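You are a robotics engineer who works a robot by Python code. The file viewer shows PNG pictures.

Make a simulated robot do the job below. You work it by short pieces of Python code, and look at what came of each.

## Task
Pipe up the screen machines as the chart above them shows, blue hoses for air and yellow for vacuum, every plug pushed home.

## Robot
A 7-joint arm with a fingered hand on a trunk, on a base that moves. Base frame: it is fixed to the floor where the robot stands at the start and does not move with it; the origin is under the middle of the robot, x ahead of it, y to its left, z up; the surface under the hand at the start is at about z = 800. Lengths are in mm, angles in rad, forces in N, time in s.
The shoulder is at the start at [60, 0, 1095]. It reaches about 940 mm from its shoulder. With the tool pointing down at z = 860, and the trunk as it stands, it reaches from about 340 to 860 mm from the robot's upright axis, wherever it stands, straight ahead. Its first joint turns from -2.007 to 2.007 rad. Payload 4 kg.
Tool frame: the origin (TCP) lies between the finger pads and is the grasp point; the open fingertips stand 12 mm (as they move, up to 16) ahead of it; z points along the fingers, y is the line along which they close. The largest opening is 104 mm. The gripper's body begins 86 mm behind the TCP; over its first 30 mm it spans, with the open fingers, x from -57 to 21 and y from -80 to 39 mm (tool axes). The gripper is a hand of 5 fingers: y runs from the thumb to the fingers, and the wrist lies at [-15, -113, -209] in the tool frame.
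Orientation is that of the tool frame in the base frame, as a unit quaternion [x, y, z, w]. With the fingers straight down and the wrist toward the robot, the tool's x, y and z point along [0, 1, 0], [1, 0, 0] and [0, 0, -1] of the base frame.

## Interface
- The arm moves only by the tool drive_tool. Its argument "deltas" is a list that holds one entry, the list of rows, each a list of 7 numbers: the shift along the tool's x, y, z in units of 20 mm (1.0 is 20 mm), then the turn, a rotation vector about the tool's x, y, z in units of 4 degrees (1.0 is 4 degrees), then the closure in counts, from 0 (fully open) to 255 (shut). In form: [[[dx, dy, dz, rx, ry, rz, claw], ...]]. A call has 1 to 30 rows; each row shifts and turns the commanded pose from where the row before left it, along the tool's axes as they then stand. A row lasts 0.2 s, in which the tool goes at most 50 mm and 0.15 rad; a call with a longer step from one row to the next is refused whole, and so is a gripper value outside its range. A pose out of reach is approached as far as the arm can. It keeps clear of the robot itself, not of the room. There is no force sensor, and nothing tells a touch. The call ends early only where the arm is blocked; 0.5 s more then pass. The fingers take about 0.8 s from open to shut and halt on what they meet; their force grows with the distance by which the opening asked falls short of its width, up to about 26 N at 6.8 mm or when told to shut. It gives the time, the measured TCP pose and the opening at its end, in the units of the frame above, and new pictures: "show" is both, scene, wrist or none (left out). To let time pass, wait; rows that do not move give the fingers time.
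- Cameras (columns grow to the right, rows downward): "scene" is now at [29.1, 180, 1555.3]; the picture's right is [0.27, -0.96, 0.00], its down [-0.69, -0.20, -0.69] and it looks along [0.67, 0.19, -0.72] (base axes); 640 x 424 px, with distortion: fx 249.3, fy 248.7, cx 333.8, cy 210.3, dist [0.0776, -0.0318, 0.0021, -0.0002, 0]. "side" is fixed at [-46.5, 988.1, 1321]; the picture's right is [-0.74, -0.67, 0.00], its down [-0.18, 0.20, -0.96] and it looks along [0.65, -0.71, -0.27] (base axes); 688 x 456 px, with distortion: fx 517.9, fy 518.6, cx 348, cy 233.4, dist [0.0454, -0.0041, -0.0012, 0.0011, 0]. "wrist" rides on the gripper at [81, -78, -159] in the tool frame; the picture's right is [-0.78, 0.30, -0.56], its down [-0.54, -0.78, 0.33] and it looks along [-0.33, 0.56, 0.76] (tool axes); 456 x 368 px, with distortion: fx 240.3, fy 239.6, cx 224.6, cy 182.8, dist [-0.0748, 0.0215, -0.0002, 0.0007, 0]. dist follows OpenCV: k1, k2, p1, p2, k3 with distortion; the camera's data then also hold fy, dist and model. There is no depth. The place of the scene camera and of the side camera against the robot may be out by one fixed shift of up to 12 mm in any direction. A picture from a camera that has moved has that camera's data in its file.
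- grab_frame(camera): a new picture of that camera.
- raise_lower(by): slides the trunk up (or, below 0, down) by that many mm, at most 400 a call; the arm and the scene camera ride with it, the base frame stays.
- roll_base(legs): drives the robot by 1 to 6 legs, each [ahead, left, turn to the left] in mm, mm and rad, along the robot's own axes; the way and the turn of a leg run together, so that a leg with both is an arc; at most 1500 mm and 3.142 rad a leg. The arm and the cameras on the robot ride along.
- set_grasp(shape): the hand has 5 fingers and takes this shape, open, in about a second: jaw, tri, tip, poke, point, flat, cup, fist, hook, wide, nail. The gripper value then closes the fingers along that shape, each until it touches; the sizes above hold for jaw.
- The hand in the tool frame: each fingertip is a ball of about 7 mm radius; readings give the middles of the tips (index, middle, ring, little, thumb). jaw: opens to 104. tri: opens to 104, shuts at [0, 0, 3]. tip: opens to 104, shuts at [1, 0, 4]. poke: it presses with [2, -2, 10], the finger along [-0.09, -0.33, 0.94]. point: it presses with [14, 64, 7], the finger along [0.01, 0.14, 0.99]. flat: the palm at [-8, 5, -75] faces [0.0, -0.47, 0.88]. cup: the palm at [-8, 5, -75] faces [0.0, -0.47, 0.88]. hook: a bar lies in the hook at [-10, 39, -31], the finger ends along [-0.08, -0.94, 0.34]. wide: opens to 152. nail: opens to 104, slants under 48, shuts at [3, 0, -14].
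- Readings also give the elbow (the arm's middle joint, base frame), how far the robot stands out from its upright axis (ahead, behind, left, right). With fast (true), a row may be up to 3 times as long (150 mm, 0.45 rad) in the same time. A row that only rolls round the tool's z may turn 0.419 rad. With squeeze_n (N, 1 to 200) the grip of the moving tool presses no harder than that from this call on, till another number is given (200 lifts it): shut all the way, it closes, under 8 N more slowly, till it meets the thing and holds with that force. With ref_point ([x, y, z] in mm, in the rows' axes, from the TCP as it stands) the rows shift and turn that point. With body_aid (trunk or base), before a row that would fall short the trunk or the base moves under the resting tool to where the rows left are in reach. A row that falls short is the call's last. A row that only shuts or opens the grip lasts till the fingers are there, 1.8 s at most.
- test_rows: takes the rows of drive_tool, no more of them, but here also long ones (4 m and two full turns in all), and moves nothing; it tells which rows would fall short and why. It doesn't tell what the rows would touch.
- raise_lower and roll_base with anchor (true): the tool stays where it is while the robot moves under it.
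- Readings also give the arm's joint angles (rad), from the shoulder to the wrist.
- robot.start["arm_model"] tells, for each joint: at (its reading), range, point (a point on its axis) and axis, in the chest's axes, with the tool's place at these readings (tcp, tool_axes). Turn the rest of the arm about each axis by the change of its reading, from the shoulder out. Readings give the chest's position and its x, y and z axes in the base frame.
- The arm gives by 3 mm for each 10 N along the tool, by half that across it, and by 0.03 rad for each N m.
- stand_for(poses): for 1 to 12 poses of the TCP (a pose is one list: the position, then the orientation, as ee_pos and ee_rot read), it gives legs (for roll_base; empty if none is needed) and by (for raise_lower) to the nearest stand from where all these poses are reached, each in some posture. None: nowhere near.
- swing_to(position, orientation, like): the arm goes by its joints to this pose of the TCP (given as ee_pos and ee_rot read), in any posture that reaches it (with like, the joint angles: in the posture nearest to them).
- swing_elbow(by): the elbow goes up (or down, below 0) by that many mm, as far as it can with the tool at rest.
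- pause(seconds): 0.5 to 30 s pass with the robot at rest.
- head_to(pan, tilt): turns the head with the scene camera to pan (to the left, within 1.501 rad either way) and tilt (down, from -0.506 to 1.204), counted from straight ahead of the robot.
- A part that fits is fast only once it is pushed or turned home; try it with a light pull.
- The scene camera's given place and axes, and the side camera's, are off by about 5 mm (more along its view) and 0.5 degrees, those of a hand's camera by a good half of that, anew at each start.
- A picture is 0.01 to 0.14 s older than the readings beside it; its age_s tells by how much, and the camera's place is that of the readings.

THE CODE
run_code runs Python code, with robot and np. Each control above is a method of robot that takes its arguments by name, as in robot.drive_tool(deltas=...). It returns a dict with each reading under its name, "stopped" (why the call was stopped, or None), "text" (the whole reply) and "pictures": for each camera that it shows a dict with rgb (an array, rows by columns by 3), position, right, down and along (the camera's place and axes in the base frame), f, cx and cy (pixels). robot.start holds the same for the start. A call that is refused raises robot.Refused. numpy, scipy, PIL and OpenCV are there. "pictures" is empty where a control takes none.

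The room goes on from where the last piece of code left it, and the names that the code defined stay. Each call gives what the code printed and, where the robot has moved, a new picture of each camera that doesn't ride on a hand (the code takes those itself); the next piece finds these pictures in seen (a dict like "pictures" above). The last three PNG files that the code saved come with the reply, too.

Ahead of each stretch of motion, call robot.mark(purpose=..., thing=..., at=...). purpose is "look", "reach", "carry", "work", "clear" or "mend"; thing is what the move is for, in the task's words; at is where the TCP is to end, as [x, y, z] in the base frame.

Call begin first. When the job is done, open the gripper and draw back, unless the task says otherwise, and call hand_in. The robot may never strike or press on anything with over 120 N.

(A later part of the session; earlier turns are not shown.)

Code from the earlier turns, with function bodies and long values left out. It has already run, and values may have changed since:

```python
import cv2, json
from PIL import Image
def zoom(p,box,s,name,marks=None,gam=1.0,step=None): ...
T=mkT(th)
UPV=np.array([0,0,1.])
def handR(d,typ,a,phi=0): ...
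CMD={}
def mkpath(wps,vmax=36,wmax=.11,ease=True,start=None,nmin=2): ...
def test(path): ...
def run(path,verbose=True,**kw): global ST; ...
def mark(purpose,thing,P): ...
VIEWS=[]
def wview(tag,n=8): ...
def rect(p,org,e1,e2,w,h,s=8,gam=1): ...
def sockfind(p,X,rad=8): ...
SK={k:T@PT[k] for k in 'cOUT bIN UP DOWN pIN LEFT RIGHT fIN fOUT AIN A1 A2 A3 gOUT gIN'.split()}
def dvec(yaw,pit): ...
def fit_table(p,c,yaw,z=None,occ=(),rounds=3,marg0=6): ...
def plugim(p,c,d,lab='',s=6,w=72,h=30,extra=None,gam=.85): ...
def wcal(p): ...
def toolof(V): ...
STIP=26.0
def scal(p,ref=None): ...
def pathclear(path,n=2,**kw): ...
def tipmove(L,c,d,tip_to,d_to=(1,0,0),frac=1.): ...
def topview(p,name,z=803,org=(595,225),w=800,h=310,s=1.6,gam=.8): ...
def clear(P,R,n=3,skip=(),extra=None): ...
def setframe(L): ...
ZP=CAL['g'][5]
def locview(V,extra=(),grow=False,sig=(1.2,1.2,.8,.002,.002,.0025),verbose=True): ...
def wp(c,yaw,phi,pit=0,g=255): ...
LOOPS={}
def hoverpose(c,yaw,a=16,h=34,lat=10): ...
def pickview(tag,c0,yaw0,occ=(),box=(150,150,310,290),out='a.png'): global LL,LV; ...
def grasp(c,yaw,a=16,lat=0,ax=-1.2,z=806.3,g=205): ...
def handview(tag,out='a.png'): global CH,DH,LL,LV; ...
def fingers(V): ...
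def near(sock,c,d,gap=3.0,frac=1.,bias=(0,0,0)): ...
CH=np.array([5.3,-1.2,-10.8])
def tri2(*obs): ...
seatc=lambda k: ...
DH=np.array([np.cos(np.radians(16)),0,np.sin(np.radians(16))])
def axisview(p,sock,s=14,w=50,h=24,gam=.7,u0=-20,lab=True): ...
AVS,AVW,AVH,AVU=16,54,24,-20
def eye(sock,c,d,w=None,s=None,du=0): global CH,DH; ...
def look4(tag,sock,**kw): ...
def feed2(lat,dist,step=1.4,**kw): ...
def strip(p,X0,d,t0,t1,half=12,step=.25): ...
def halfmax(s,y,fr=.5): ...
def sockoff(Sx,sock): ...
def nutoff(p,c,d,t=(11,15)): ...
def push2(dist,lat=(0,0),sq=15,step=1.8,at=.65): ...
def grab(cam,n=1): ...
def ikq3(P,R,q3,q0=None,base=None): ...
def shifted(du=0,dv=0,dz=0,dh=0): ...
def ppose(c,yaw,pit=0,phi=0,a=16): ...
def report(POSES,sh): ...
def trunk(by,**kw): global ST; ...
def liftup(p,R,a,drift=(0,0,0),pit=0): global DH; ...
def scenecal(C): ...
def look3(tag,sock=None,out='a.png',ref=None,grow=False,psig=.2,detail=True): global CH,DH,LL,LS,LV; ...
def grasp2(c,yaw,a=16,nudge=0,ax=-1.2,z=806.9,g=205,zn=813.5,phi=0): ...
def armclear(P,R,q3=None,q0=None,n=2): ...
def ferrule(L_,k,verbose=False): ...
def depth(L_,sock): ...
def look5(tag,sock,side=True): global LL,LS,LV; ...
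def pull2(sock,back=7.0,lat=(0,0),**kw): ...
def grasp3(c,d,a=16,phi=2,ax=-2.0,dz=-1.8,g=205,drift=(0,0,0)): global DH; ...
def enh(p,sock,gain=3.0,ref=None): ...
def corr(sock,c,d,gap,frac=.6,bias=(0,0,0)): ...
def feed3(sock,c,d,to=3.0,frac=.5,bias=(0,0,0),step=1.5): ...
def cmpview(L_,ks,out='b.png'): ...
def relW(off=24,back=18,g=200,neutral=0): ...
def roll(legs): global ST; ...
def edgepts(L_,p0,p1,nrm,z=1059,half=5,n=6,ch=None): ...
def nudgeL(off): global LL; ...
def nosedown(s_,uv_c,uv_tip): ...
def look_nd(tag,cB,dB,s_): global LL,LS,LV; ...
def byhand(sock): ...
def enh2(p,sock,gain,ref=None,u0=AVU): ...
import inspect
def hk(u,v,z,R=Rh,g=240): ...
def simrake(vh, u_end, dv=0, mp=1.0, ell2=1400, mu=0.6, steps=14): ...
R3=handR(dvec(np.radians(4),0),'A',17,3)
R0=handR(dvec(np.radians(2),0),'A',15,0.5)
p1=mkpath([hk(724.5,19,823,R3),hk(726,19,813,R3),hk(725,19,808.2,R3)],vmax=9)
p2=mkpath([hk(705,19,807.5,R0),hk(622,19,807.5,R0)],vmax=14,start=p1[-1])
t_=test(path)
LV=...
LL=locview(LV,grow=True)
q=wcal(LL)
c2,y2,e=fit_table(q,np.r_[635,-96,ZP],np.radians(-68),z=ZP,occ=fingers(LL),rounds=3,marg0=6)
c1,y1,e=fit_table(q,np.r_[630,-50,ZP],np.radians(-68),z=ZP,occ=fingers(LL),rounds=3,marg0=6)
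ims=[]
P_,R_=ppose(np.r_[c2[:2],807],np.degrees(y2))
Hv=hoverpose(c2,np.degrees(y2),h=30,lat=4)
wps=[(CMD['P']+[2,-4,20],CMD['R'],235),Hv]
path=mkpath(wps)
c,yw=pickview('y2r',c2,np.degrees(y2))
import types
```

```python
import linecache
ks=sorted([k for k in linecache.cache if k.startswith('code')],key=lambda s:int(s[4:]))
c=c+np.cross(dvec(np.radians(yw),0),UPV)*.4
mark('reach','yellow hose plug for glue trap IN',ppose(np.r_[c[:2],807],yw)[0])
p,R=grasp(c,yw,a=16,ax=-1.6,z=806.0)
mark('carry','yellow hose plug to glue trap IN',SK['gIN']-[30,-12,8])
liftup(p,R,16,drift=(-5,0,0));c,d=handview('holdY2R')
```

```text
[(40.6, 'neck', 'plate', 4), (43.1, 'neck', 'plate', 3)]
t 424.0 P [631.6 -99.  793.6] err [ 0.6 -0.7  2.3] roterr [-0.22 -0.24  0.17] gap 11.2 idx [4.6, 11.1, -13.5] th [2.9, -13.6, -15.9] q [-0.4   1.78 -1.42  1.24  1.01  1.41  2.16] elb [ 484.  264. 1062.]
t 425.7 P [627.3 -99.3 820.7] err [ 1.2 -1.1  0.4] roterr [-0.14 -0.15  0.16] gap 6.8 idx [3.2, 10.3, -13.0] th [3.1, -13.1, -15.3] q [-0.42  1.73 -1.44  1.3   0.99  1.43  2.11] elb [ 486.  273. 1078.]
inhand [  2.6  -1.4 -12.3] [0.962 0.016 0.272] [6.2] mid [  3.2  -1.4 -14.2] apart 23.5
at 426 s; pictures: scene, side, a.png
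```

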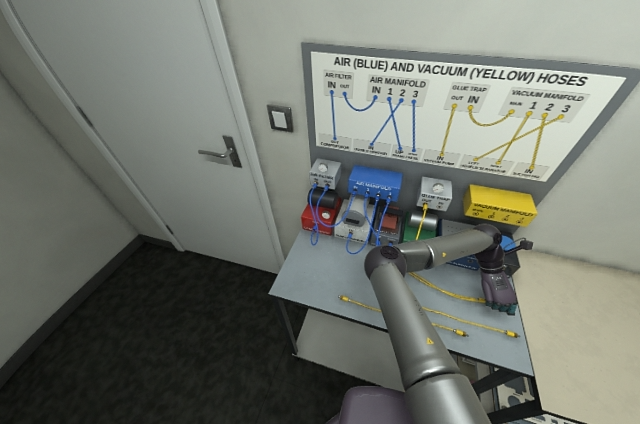

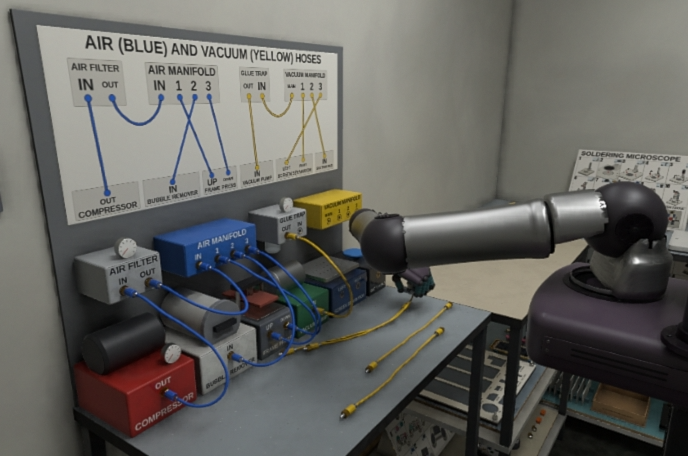

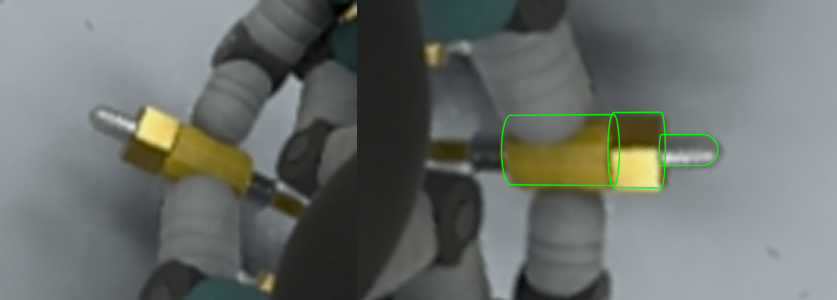

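```python
W=[wp((616,-102,880),-70,8,2),wp((606,-102,960),-68,26,7),wp((600,-95,1060),-62,42,10),wp((606,-66,1150),-55,48,12),wp((612,-56,1172),-52,50,12)]
path=mkpath(W,vmax=30,wmax=.11);print(len(path),pathclear(path,4,skip=('table',),extra=LOOPS),min(armclear(p[0],p[1])[0] for p in path));t=test(path);print(t)
sk=SK['gIN']
W2=[wp((626,-44,1146),-48,52,10),wp((664,14,1098),-36,56,8),wp((714,92,1045),-16,60,3),wp((738,126,1019),-3,62),wp(sk-[STIP+16,0,0],0,62)]
path2=mkpath(W2,vmax=24,wmax=.10,start=path[-1]);print(len(path2),pathclear(path2,4,extra=LOOPS));print(test(path+path2))
if t.startswith('every') and pathclear(path,1,skip=('table',),extra=LOOPS)[0][0]>3:
    run(path,squeeze_n=12)
```

```text
15 [(59.5, 'wrist', 'VM', 0), (74.5, 'wrist', 'VM', 1), (84.0, 'thIP', 'low', 2), (94.2, 'thIP', 'plate', 3)] (55.5, 'VM')
every row is in reach
fingertips at the last pose, as now bent (base frame): [[609.0, 14.0, 1163.0], [575.0, 20.0, 1192.0], [561.0, 33.0, 1191.0], [551.0, 41.0, 1190.0], [615.0, 27.0, 1181.0]]
15 [(31.6, 'thTip', 'g-p', 14), (34.1, 'thTip', 'g-p', 13), (42.1, 'thTip', 'g-p', 12), (58.9, 'thTip', 'g-p', 11)]
every row is in reach
fingertips at the last pose, as now bent (base frame): [[735.0, 221.0, 1006.0], [716.0, 193.0, 1035.0], [698.0, 188.0, 1038.0], [686.0, 186.0, 1039.0], [733.0, 230.0, 1027.0]]
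t 429.2 P [ 618.4  -53.8 1163.6] err [-2.2 -1.   0.4] roterr [-0.05 -0.09  0.08] gap 6.9 idx [3.4, 10.1, -13.6] th [1.1, -11.9, -16.3] q [-0.74  0.96 -1.89  1.9   1.25  1.3   1.33] elb [ 381.  321. 1338.]
at 430 s; pictures: scene, side
```

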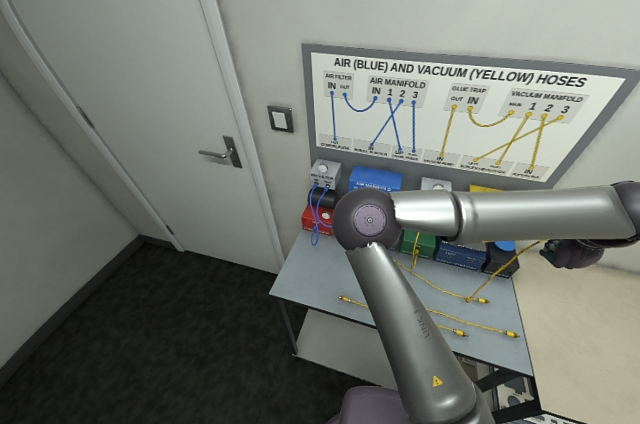

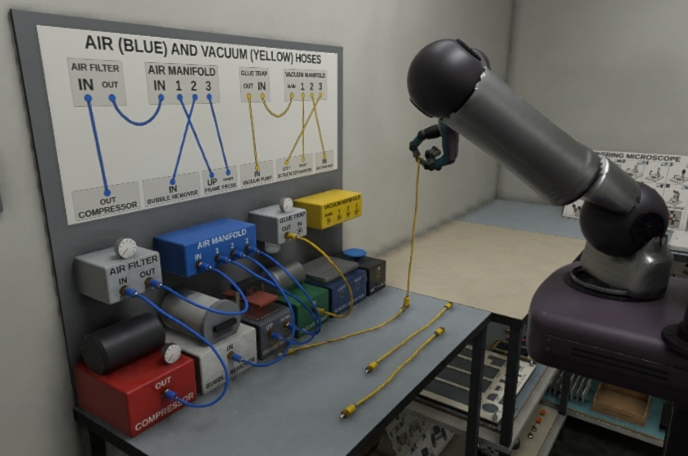

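```python
ims=[]
for i in range(4):
    r_=robot.grab_frame(camera='side');p_=r_['pictures']['side'];ims.append(cv2.resize(p_['rgb'][260:340,375:445],None,fx=4,fy=4,interpolation=cv2.INTER_CUBIC));print(r_.get('time'))
C=grab('scene',2);S=grab('side',2)
Image.fromarray(np.hstack(ims)).save('a.png')
zoom(C,(440,260,510,320),10,'b.png')
```

```text
None
None
None
None
at 431 s; pictures: a.png, b.png
```

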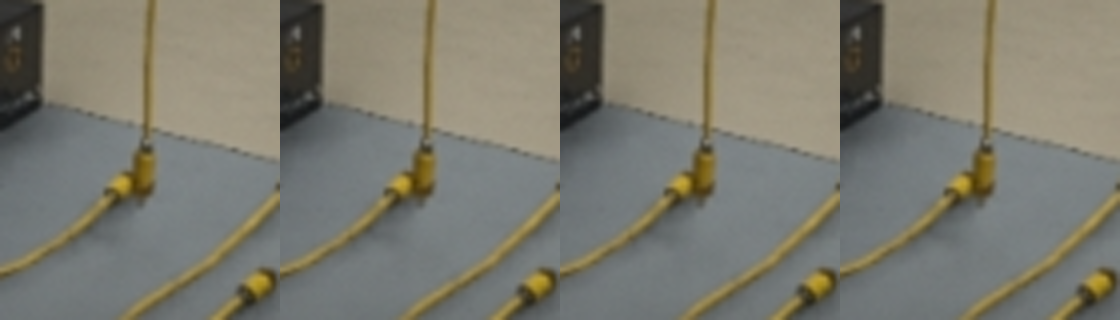

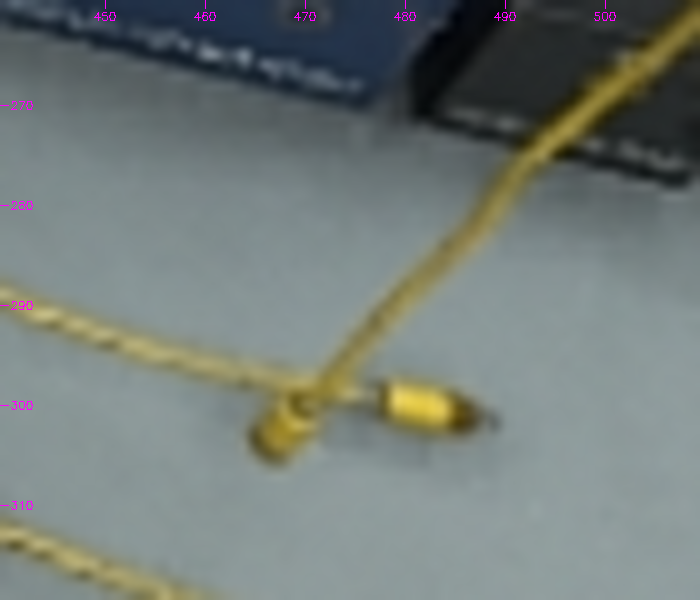

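```python
print(tri2((scenecal(C),(467.8,301.7)),(scal(S),(411.1,302.3))))
print(tri2((scenecal(C),(481,299.6)),(scal(S),(406,306))))
```

```text
(array([580.16015974,   7.62294996, 853.07218791]), [array([0.11, 0.58]), array([-0.62, -0.36])])
(array([622.33289681, -47.32934465, 813.71252032]), [array([0.15, 0.76]), array([-0.81, -0.48])])
at 431 s; pictures: none, as the robot has not moved
```

```python
sk=SK['gIN']
W2=[wp((620,-54,1142),-50,52,10),wp((660,6,1096),-38,56,8),wp((714,90,1045),-16,60,3),wp((738,126,1019),-3,62),wp(sk-[STIP+14,0,0],0,62)]
path=mkpath(W2,vmax=24,wmax=.10);print(len(path),pathclear(path,4,extra=LOOPS));t=test(path);print(t)
if t.startswith('every') and pathclear(path,1,extra=LOOPS)[0][0]>5:
    run(path);c,d=look4('gIN_14','gIN',grow=False);depth(LL,'gIN')
    Image.fromarray(cv2.resize(LV['rgb'],None,fx=2,fy=2,interpolation=cv2.INTER_CUBIC)).save('b.png')
```

```text
15 [(30.7, 'iDIP', 'trap', 14), (33.7, 'thTip', 'g-p', 13), (41.4, 'thTip', 'g-p', 12), (59.0, 'thTip', 'g-p', 11)]
every row is in reach
fingertips at the last pose, as now bent (base frame): [[738.0, 221.0, 1007.0], [718.0, 189.0, 1036.0], [700.0, 186.0, 1037.0], [687.0, 184.0, 1039.0], [735.0, 230.0, 1026.0]]
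t 434.7 P [ 759.4  142.8 1009. ] err [-1.  -0.3  1. ] roterr [-0.15 -0.2   0.22] gap 6.6 idx [3.6, 8.8, -14.5] th [3.4, -11.8, -14.6] q [-0.45  1.11 -1.21  1.44  1.5   1.47  0.87] elb [ 453.  269. 1292.]
loc gIN_14 specks 8 matched 5 shift [0.18 0.12 0.38] [-0.02  0.01  0.01] rms px 0.13
   offset [-0.64 -0.62  0.19]
wrist inhand [  3.5  -1.4 -10.9] [0.957 0.106 0.27 ] tip [-13.9  -0.5  -2.6] yaw,pit [-2.4 -4.4]
both inhand [  3.7  -1.5 -10.9] [0.993 0.028 0.112] tip [-13.9  -3.2   1.3] yaw,pit [-8.6  4. ]
sd [0.14 0.15 0.17 0.01 0.01] [6.4, 2.3] tips apart 20.6 mid [  3.5  -1.5 -14.6]
real err [-1.  -0.4 -0.2]
ferrule u (seated about -29.7): {'bIN': -29.75, 'A1': -29.6, 'A2': -29.4, 'A3': -29.7}
at 435 s; pictures: scene, side, c.png, a.png, b.png
```

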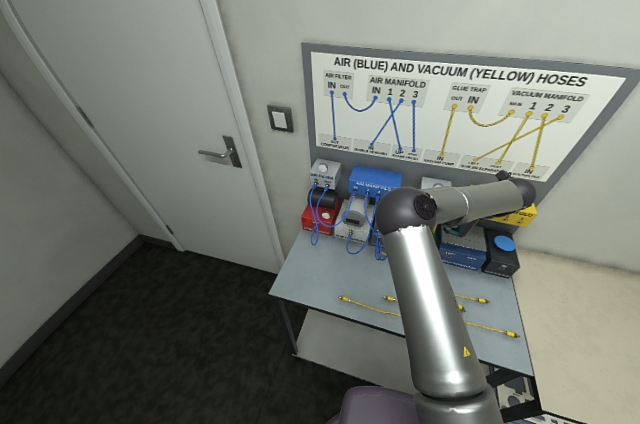

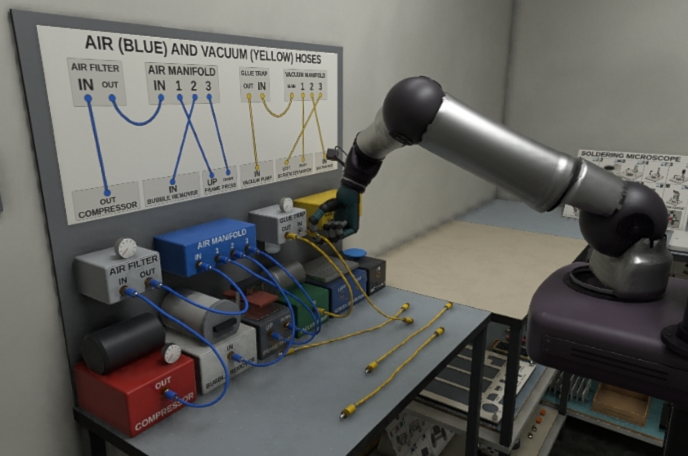

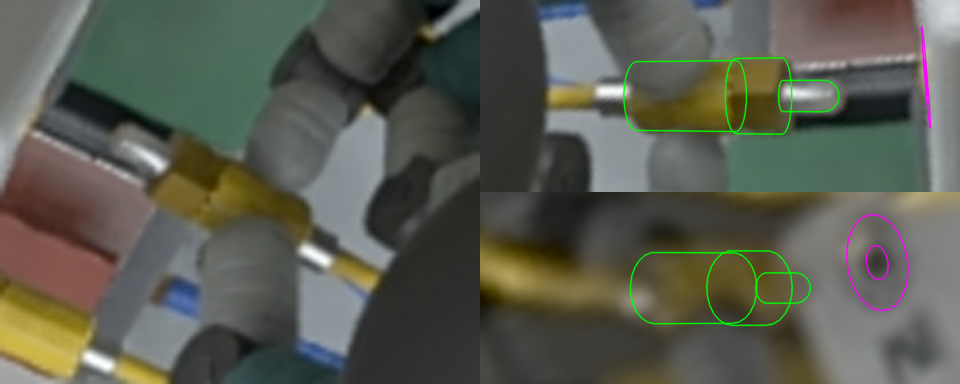

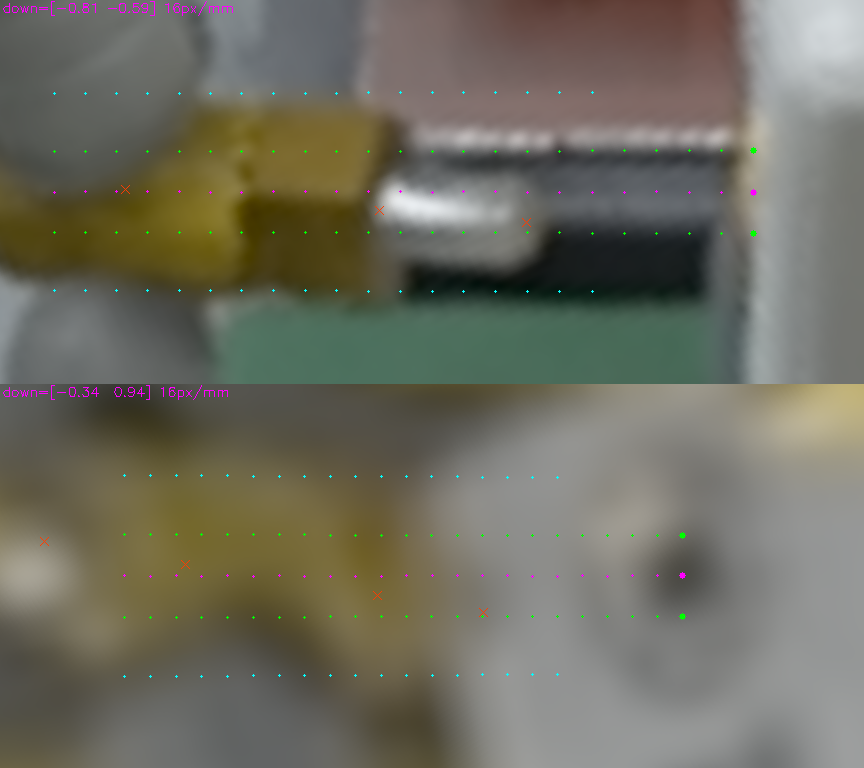

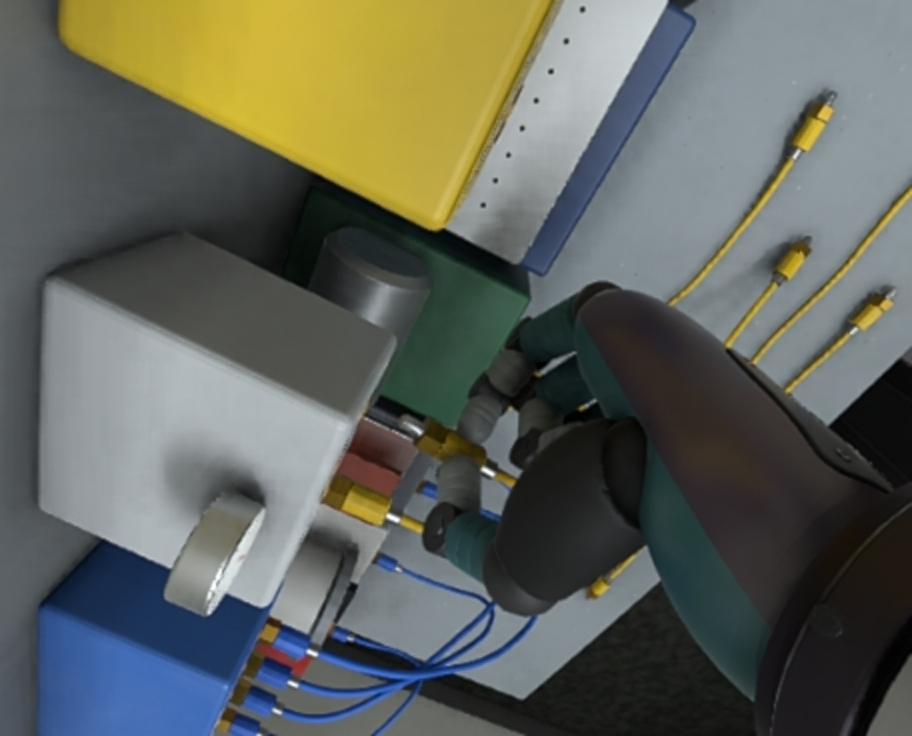

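```python
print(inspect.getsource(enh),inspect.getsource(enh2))
Sref=S
S16=grab('side',20)
Image.fromarray(np.vstack([enh(S16,'gIN',3.0),enh(S16,'gIN',3.0,Sref)])).save('a.png')
zoom(S16,(280,220,345,265),14,'b.png',gam=.7)
```

```text
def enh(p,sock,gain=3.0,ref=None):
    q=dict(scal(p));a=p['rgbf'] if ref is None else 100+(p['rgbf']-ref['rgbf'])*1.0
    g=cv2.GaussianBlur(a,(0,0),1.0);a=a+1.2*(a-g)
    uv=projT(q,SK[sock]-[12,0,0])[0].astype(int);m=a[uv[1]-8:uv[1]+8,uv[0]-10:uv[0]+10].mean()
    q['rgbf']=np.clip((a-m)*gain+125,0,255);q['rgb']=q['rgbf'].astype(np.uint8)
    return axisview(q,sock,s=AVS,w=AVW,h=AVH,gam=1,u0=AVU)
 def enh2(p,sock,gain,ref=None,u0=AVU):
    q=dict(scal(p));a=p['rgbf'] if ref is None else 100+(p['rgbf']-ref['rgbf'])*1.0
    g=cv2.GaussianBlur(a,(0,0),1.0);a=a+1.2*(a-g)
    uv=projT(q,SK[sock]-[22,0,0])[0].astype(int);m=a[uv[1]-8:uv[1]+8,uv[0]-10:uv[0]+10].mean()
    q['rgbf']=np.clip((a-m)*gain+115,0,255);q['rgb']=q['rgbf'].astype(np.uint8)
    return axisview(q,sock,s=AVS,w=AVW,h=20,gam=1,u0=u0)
at 435 s; pictures: a.png, b.png
```

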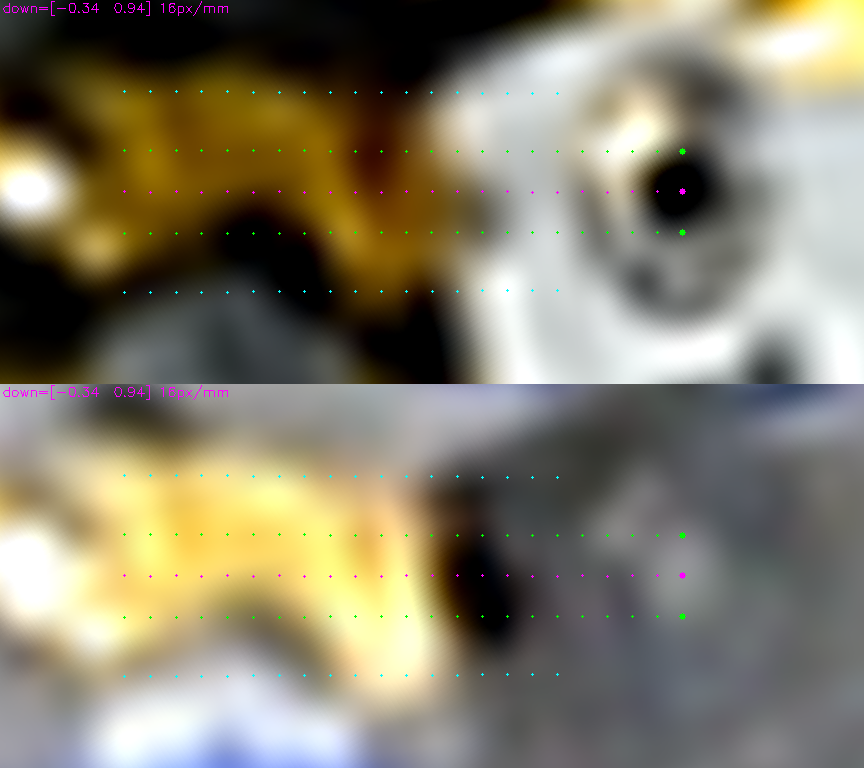

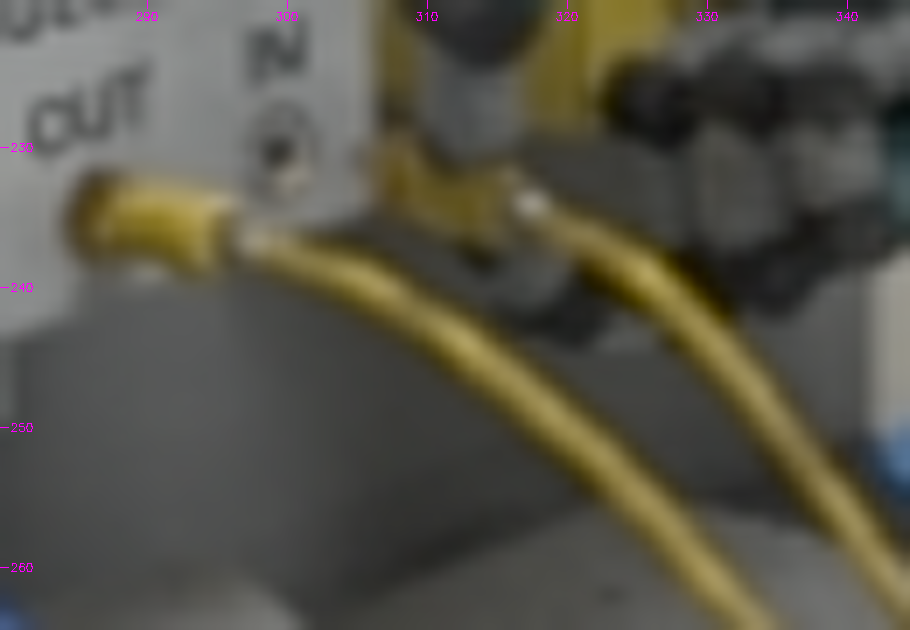

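```python
c,d=eye('gIN',c,d,s=((25,555),(490,596)))
for fr in(.6,.8,1):
    P1,R1=tipmove(LL,c,d,SK['gIN']+[9.3,0,0],frac=fr);print(fr,clear(P1-(CMD['P']-toolof(LL)[0]),R1,4,extra=LOOPS))
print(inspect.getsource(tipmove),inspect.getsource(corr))
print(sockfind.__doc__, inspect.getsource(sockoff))
```

```text
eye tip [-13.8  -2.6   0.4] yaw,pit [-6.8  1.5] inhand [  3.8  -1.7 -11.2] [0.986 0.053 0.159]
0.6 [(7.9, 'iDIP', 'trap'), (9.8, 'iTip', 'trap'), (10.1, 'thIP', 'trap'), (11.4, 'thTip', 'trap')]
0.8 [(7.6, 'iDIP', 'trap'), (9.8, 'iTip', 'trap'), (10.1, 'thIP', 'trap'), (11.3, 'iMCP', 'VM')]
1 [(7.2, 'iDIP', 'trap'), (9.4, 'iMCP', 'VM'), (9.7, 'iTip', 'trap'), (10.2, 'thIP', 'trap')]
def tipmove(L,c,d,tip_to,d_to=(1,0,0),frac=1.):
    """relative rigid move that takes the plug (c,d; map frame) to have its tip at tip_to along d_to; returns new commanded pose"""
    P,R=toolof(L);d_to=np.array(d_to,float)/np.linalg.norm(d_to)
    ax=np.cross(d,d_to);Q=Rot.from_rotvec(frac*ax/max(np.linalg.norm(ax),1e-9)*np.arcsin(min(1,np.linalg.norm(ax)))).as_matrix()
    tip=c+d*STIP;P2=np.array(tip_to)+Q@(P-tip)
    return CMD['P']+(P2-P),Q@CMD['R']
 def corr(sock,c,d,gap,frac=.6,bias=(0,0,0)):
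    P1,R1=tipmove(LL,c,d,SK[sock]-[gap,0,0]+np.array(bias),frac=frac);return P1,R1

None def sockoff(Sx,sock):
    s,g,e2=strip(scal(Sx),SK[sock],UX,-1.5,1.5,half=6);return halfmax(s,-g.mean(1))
at 435 s; pictures: none, as the robot has not moved
```

```python
CH0,DH0=CH.copy(),DH.copy()
mark('work','push the yellow plug home in glue trap IN',SK['gIN']-[16,-10,6])
near('gIN',c,d,gap=3.5,frac=.85,bias=(0,0,0.2));c,d=look4('gIN_3','gIN',grow=True);depth(LL,'gIN');byhand('gIN')
S16=grab('side',16)
Image.fromarray(np.vstack([enh(S16,'gIN',3.0),enh(S16,'gIN',3.0,Sref)])).save('b.png')
```

```text
[(19.1, 'iDIP', 'trap', 4), (20.7, 'iDIP', 'trap', 3)]
t 436.4 P [ 768.8  142.6 1008.3] err [-0.5 -0.4 -0.1] roterr [ 0.09 -0.18  0.1 ] gap 6.6 idx [3.3, 10.2, -14.1] th [2.6, -12.2, -14.9] q [-0.39  1.13 -1.18  1.31  1.46  1.52  0.85] elb [ 463.  249. 1282.]
loc gIN_3 specks 8 matched 6 shift [ 0.14 -0.34  0.23] [ 0.09 -0.01 -0.06] rms px 0.24
   offset [-0.66  0.6   0.29]
wrist inhand [  2.4  -1.  -10.3] [0.987 0.004 0.161] tip [-4.1  1.6  2.2] yaw,pit [0.5 2.6]
both inhand [  2.2  -0.9 -10. ] [ 0.991 -0.009  0.137] tip [-4.3  1.4  2.5] yaw,pit [-0.4  3.9]
sd [0.17 0.15 0.17 0.01 0.01] [7.1, 2.4] tips apart 22.4 mid [  3.   -1.  -14.5]
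real err [-0.5 -0.1  1.9]
ferrule u (seated about -29.7): {'cOUT': -29.15, 'UP': -29.6, 'A1': -29.2, 'A2': -28.95, 'A3': -28.95}
tip by kept in-hand pose [-3.   0.3  2.2]
at 436 s; pictures: scene, side, c.png, a.png, b.png
```

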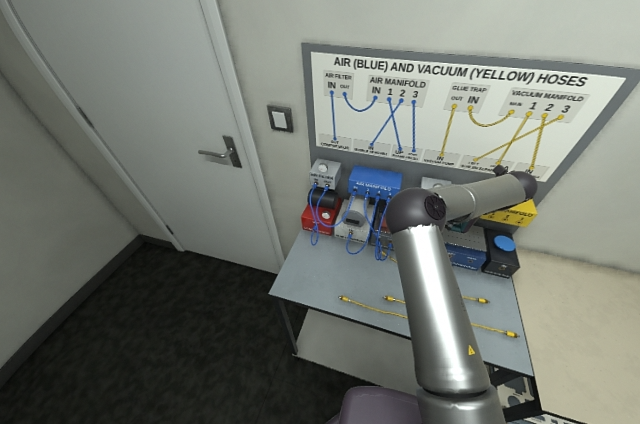

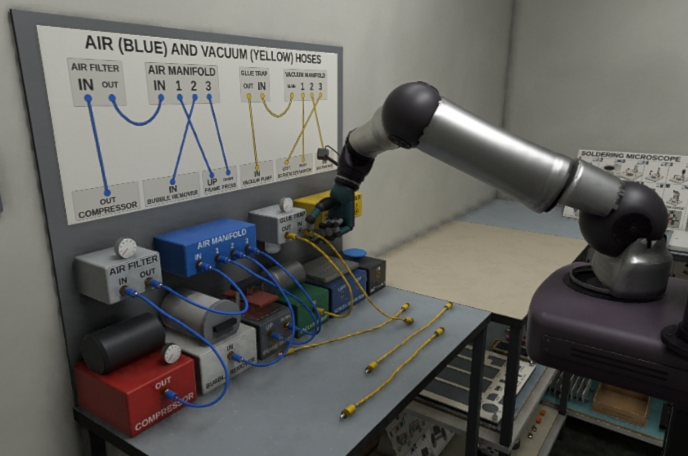

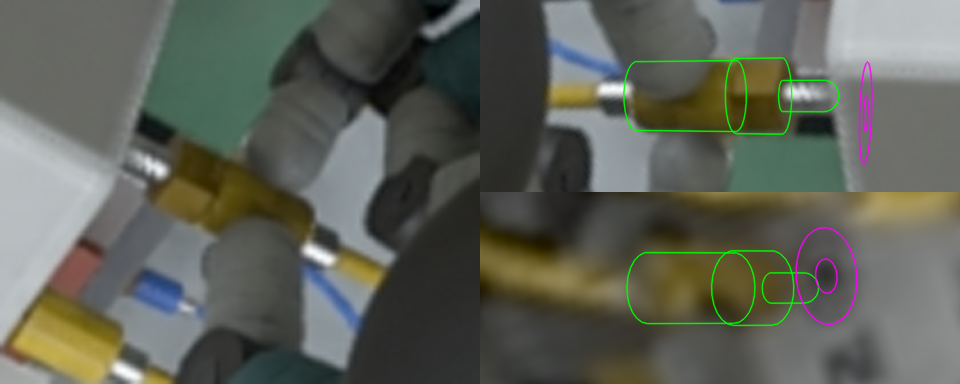

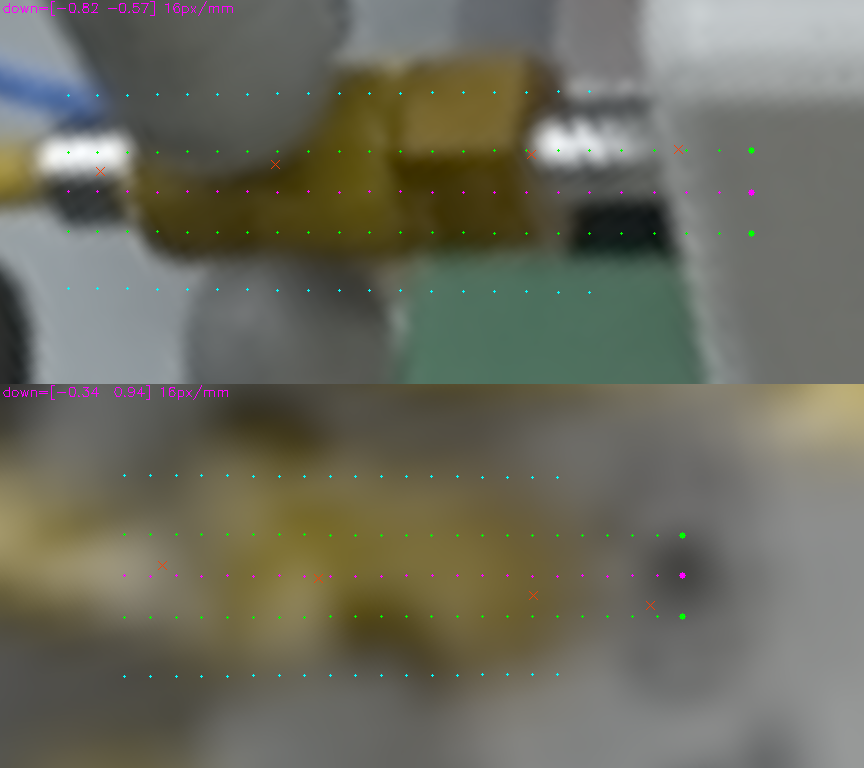

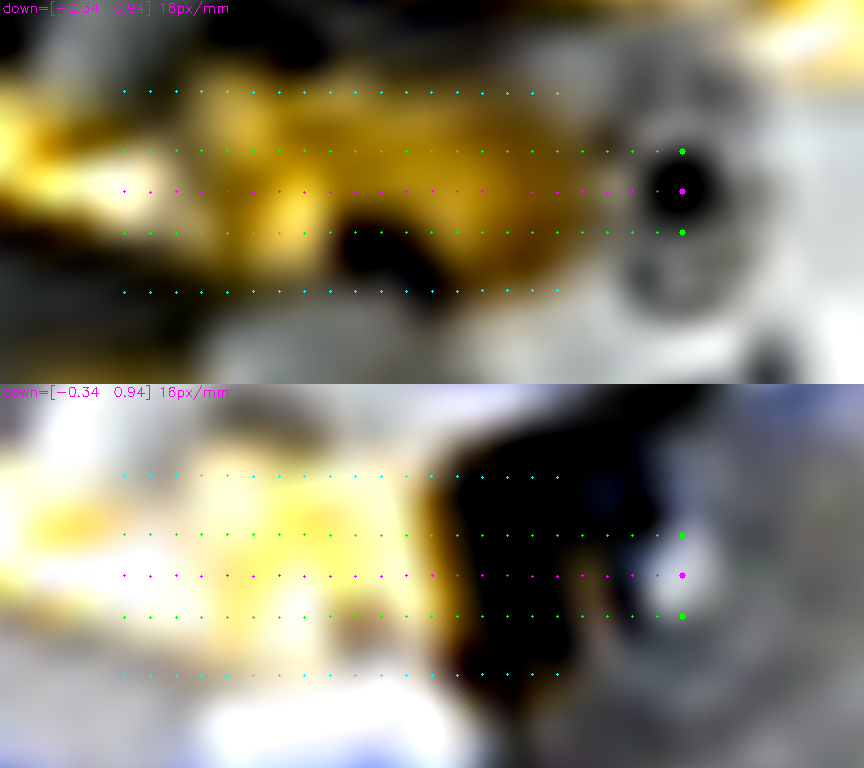

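```python
La=locview(VIEWS[-2],verbose=False);Lb=LL
print([v['tag'] for v in VIEWS[-12:]])
Lg=locview([v for v in VIEWS if v['tag']=='gOUT_p2'][0],verbose=False)
ims=[]
for L_ in (La,Lb,Lg):
    print(L_['tag'],np.round(T@wcal(L_)['position'],1));print(' front',edgepts(L_,(800,115),(800,192),(1,0)));print(' right',edgepts(L_,(806,107),(880,107),(0,1)))
    print(' left',edgepts(L_,(806,202),(880,202),(0,1)));print(' VM left',edgepts(L_,(806,52),(880,52),(0,1),ch=lambda a:a[...,0]-a[...,2]))
    ims.append(axisview(wcal(L_),'gOUT',s=AVS,w=AVW,h=18,gam=.7,u0=AVU))
Image.fromarray(np.vstack(ims)).save('a.png')
```

```text
['pIN_14', 'pIN_3', 'pIN_f', 'pIN_p', 'pull', 'x', 'hook', 'rake', 'y2r', 'holdY2R', 'gIN_14', 'gIN_3']
gIN_14 [ 795.7   26.8 1160.5]
 front [(115, 799.3), (130, 798.4), (146, 798.1), (161, 798.7), (177, 799.3), (192, 799.5)]
 right [(806, 105.9), (821, 105.8), (836, 105.7), (850, 105.8), (865, 105.9), (880, 105.8)]
 left [(806, 202.2), (821, 203.9), (836, 203.4), (850, 202.4), (865, 202.1), (880, 202.0)]
 VM left [(806, 52.2), (821, 52.2), (836, 52.2), (850, 52.2), (865, 52.2), (880, 52.2)]
gIN_3 [ 820.2   31.2 1161.4]
 front [(115, 800.1), (130, 800.1), (146, 800.4), (161, 800.0), (177, 800.1), (192, 796.0)]
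 right [(806, 107.4), (821, 107.2), (836, 107.3), (850, 107.3), (865, 107.3), (880, 107.2)]
 left [(806, 205.6), (821, 206.6), (836, 205.7), (850, 205.7), (865, 205.5), (880, 205.5)]
 VM left [(806, 52.7), (821, 52.7), (836, 52.8), (850, 52.8), (865, 52.8), (880, 52.9)]
gOUT_p2 [ 849.5   73.1 1154.6]
 front [(115, 801.0), (130, 799.9), (146, 796.2), (161, 801.1), (177, 797.6), (192, 795.4)]
 right [(806, 104.4), (821, 106.5), (836, 106.4), (850, 106.3), (865, 106.4), (880, 106.6)]
 left [(806, 206.4), (821, 202.0), (836, 202.3), (850, 202.2), (865, 202.4), (880, 202.2)]
 VM left [(806, 54.1), (821, 52.8)]
at 436 s; pictures: a.png
```

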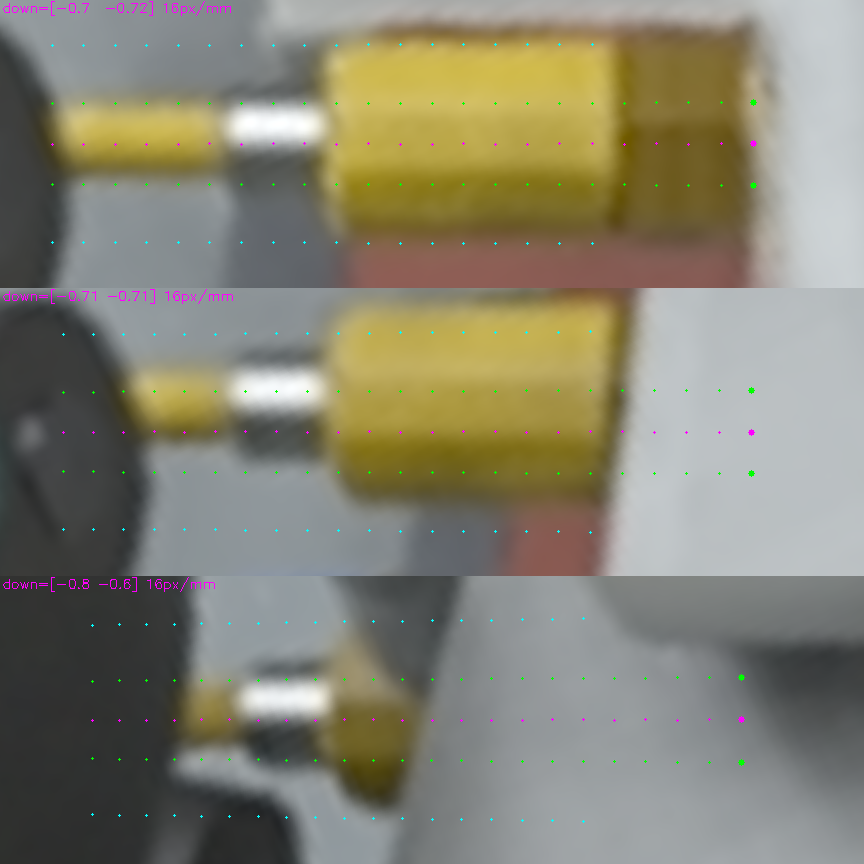

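```python
c1,d1=eye('gIN',c,d,w=((100,172),(650,152)))
off=np.array([-.4,-1.2,-1.2]);nudgeL(off);c1=c1+off
c,d=eye('gIN',c1,d1,s=((125,557),(600,586)))
feed3('gIN',c,d,to=2.6,frac=0,bias=(0,0,0));look5('gIN_f','gIN')
Image.fromarray(axisview(wcal(LL),'gOUT',s=AVS,w=AVW,h=18,gam=.7,u0=AVU)).save('b.png')
```

```text
eye tip [-4.3  1.3  2.4] yaw,pit [-0.4  3.8] inhand [  2.2  -0.8 -10.1] [ 0.991 -0.008  0.136]
eye tip [-4.7  0.3  0.9] yaw,pit [0.1 3. ] inhand [  2.2  -0.8 -10.1] [ 0.988 -0.     0.151]
shift [ 0.6 -0.3 -0.9]
t 438.3 P [ 775.6  140.7 1007.2] err [-2.  -2.  -0.3] roterr [ 0.09 -0.18  0.1 ] gap 6.0 idx [4.2, 9.1, -13.4] th [2.6, -12.2, -14.9] q [-0.37  1.14 -1.17  1.28  1.46  1.52  0.87] elb [ 467.  246. 1280.]
loc gIN_f specks 7 matched 4 shift [0.14 0.4  0.44] [-0.02  0.03  0.08] rms px 0.21
   offset [ 0.46 -1.02  0.05]
real err [-2.9 -1.5 -1.2] tip by in-hand [ 1.5 -0.2 -1.9]
seat -7.53 inhand [  3.   -2.2 -12.9]
ferrule u (seated about -29.7): {'UP': -29.65, 'A1': -29.9, 'A2': -29.7, 'A3': -29.65}
at 439 s; pictures: scene, side, a.png, b.png
```

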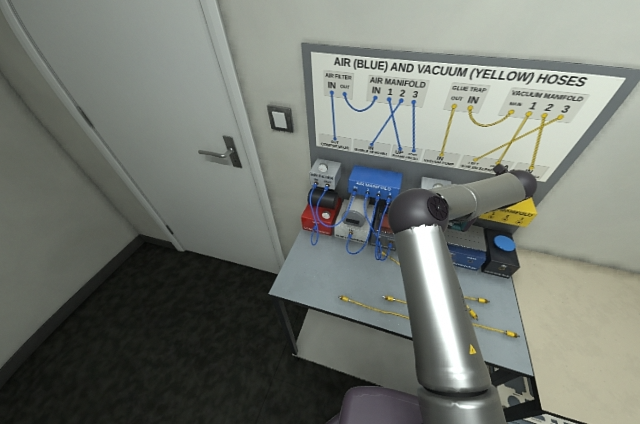

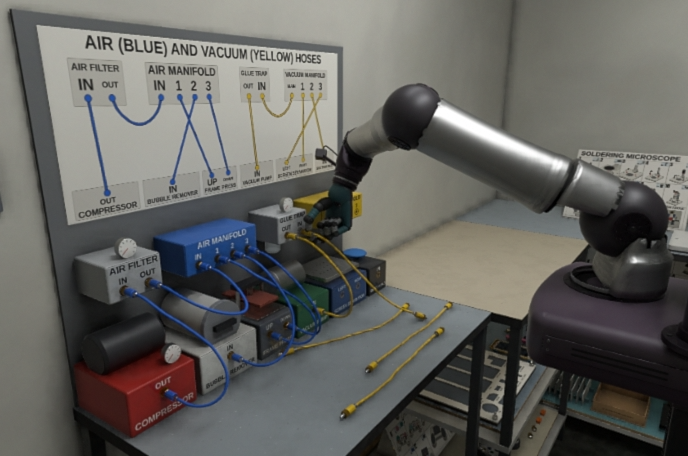

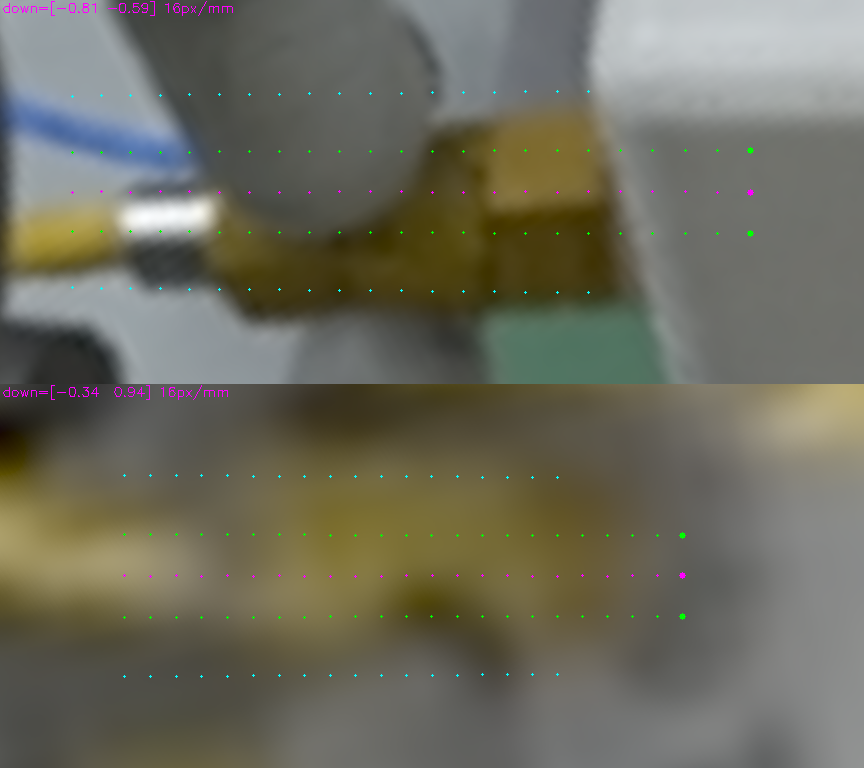

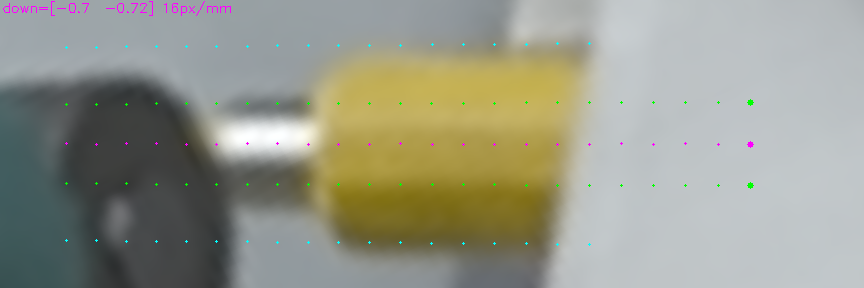

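```python
push2(12.5,(1.5,2.1),sq=15);look5('gIN_p','gIN')
Image.fromarray(axisview(wcal(LL),'gOUT',s=AVS,w=AVW,h=18,gam=.7,u0=AVU)).save('b.png')
```

```text
t 440.3 P [ 786.6  142.8 1009. ] err [-3.5 -1.4 -0.6] roterr [-0.05 -0.01  0.05] gap 5.5 idx [3.1, 9.0, -12.8] th [0.4, -11.2, -15.8] q [-0.35  1.16 -1.17  1.22  1.48  1.54  0.91] elb [ 474.  241. 1273.]
loc gIN_p specks 5 matched 4 shift [-0.01  0.02 -0.08] [0.   0.01 0.  ] rms px 0.17
   offset [-0.94 -0.   -0.06]
real err [-5.1 -1.6 -1.1] tip by in-hand [11.9  1.2  0.2]
seat -0.41 inhand [ -0.4  -0.8 -12.8]
ferrule u (seated about -29.7): {'gIN': -30.1, 'A1': -30.1, 'A2': -29.95, 'A3': -29.9}
at 440 s; pictures: scene, side, a.png, b.png
```

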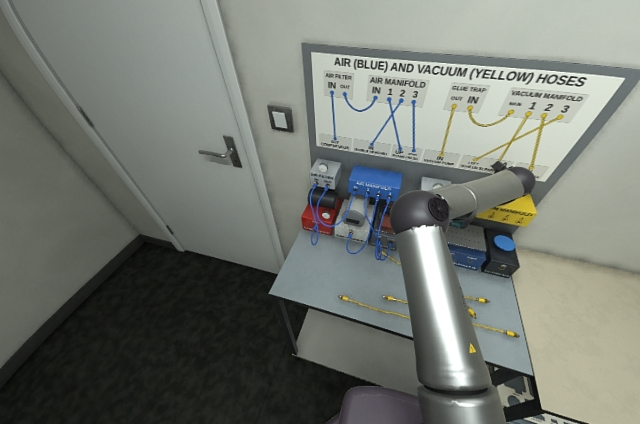

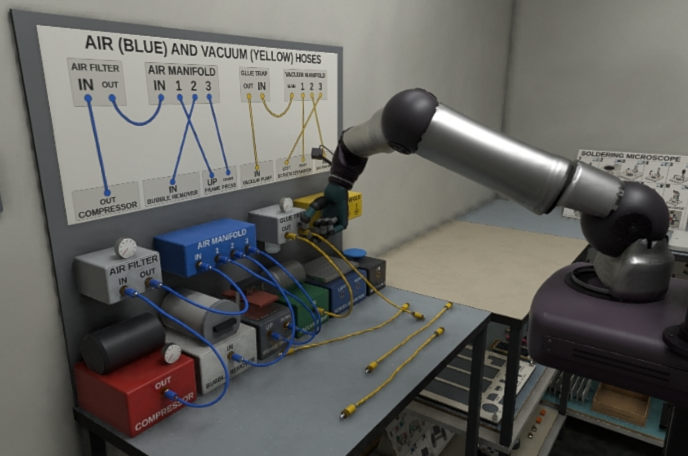

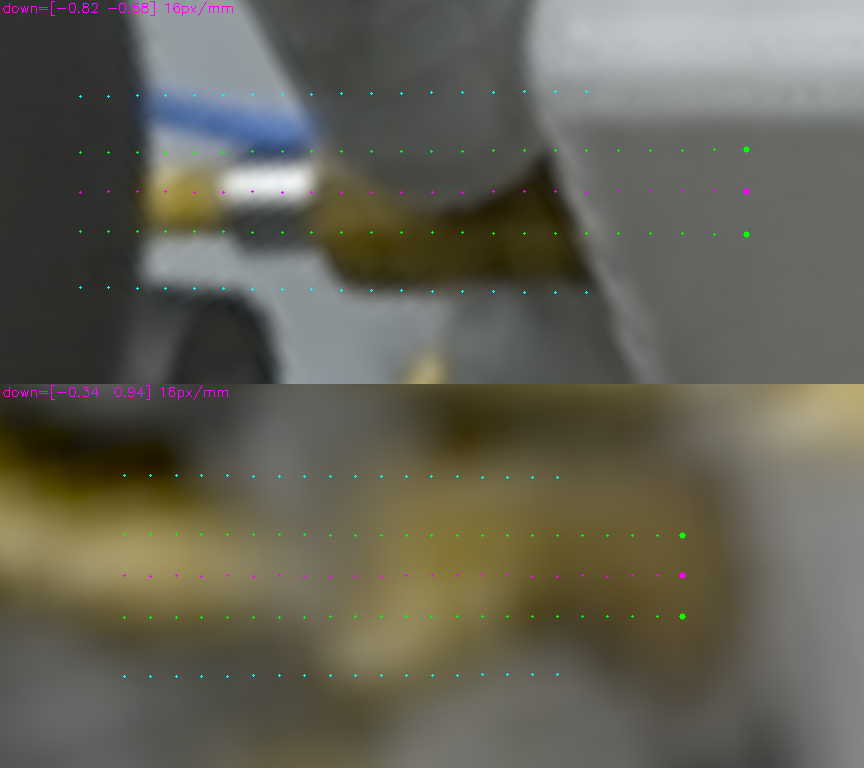

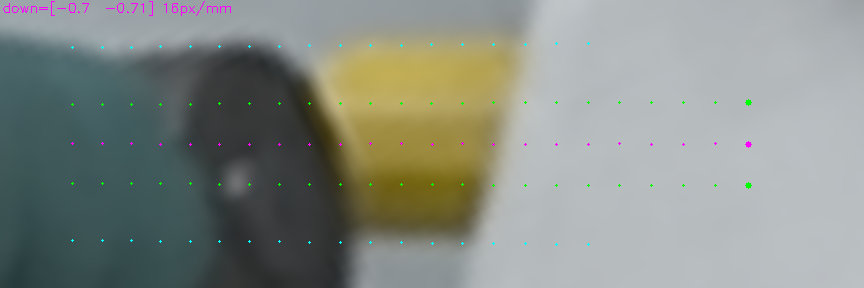

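```python
mark('work','yellow hose plug at glue trap IN: light pull check',CMD['P']-[9,0,0])
pull2('gIN',9,(-.6,-.3))
S=grab('side',6);C=grab('scene',3);s_=scal(S)
zoom(S,(390,295,440,335),16,'b.png',gam=.8)
Image.fromarray(topview(wcal(locview(VIEWS[-1],verbose=False)),None,z=810,org=(570,-20),w=200,h=150,s=4)).save('c.png')
```

```text
t 441.5 P [ 780.9  142.5 1009.3] err [-0.2 -1.2  0. ] roterr [ 0.07 -0.24  0.2 ] gap 5.3 idx [4.8, 9.2, -12.9] th [4.1, -12.0, -15.1] q [-0.36  1.15 -1.18  1.26  1.47  1.53  0.88] elb [ 469.  244. 1279.]
seat pulled -1.45 tool moved [-3.9   0.39  0.77] real err [ 0.  -0.6 -0.1]
ferrule u (seated about -29.7): {'gIN': -30.0, 'A1': -30.0, 'A2': -29.65, 'A3': -29.65}
at 442 s; pictures: scene, side, a.png, b.png, c.png
```

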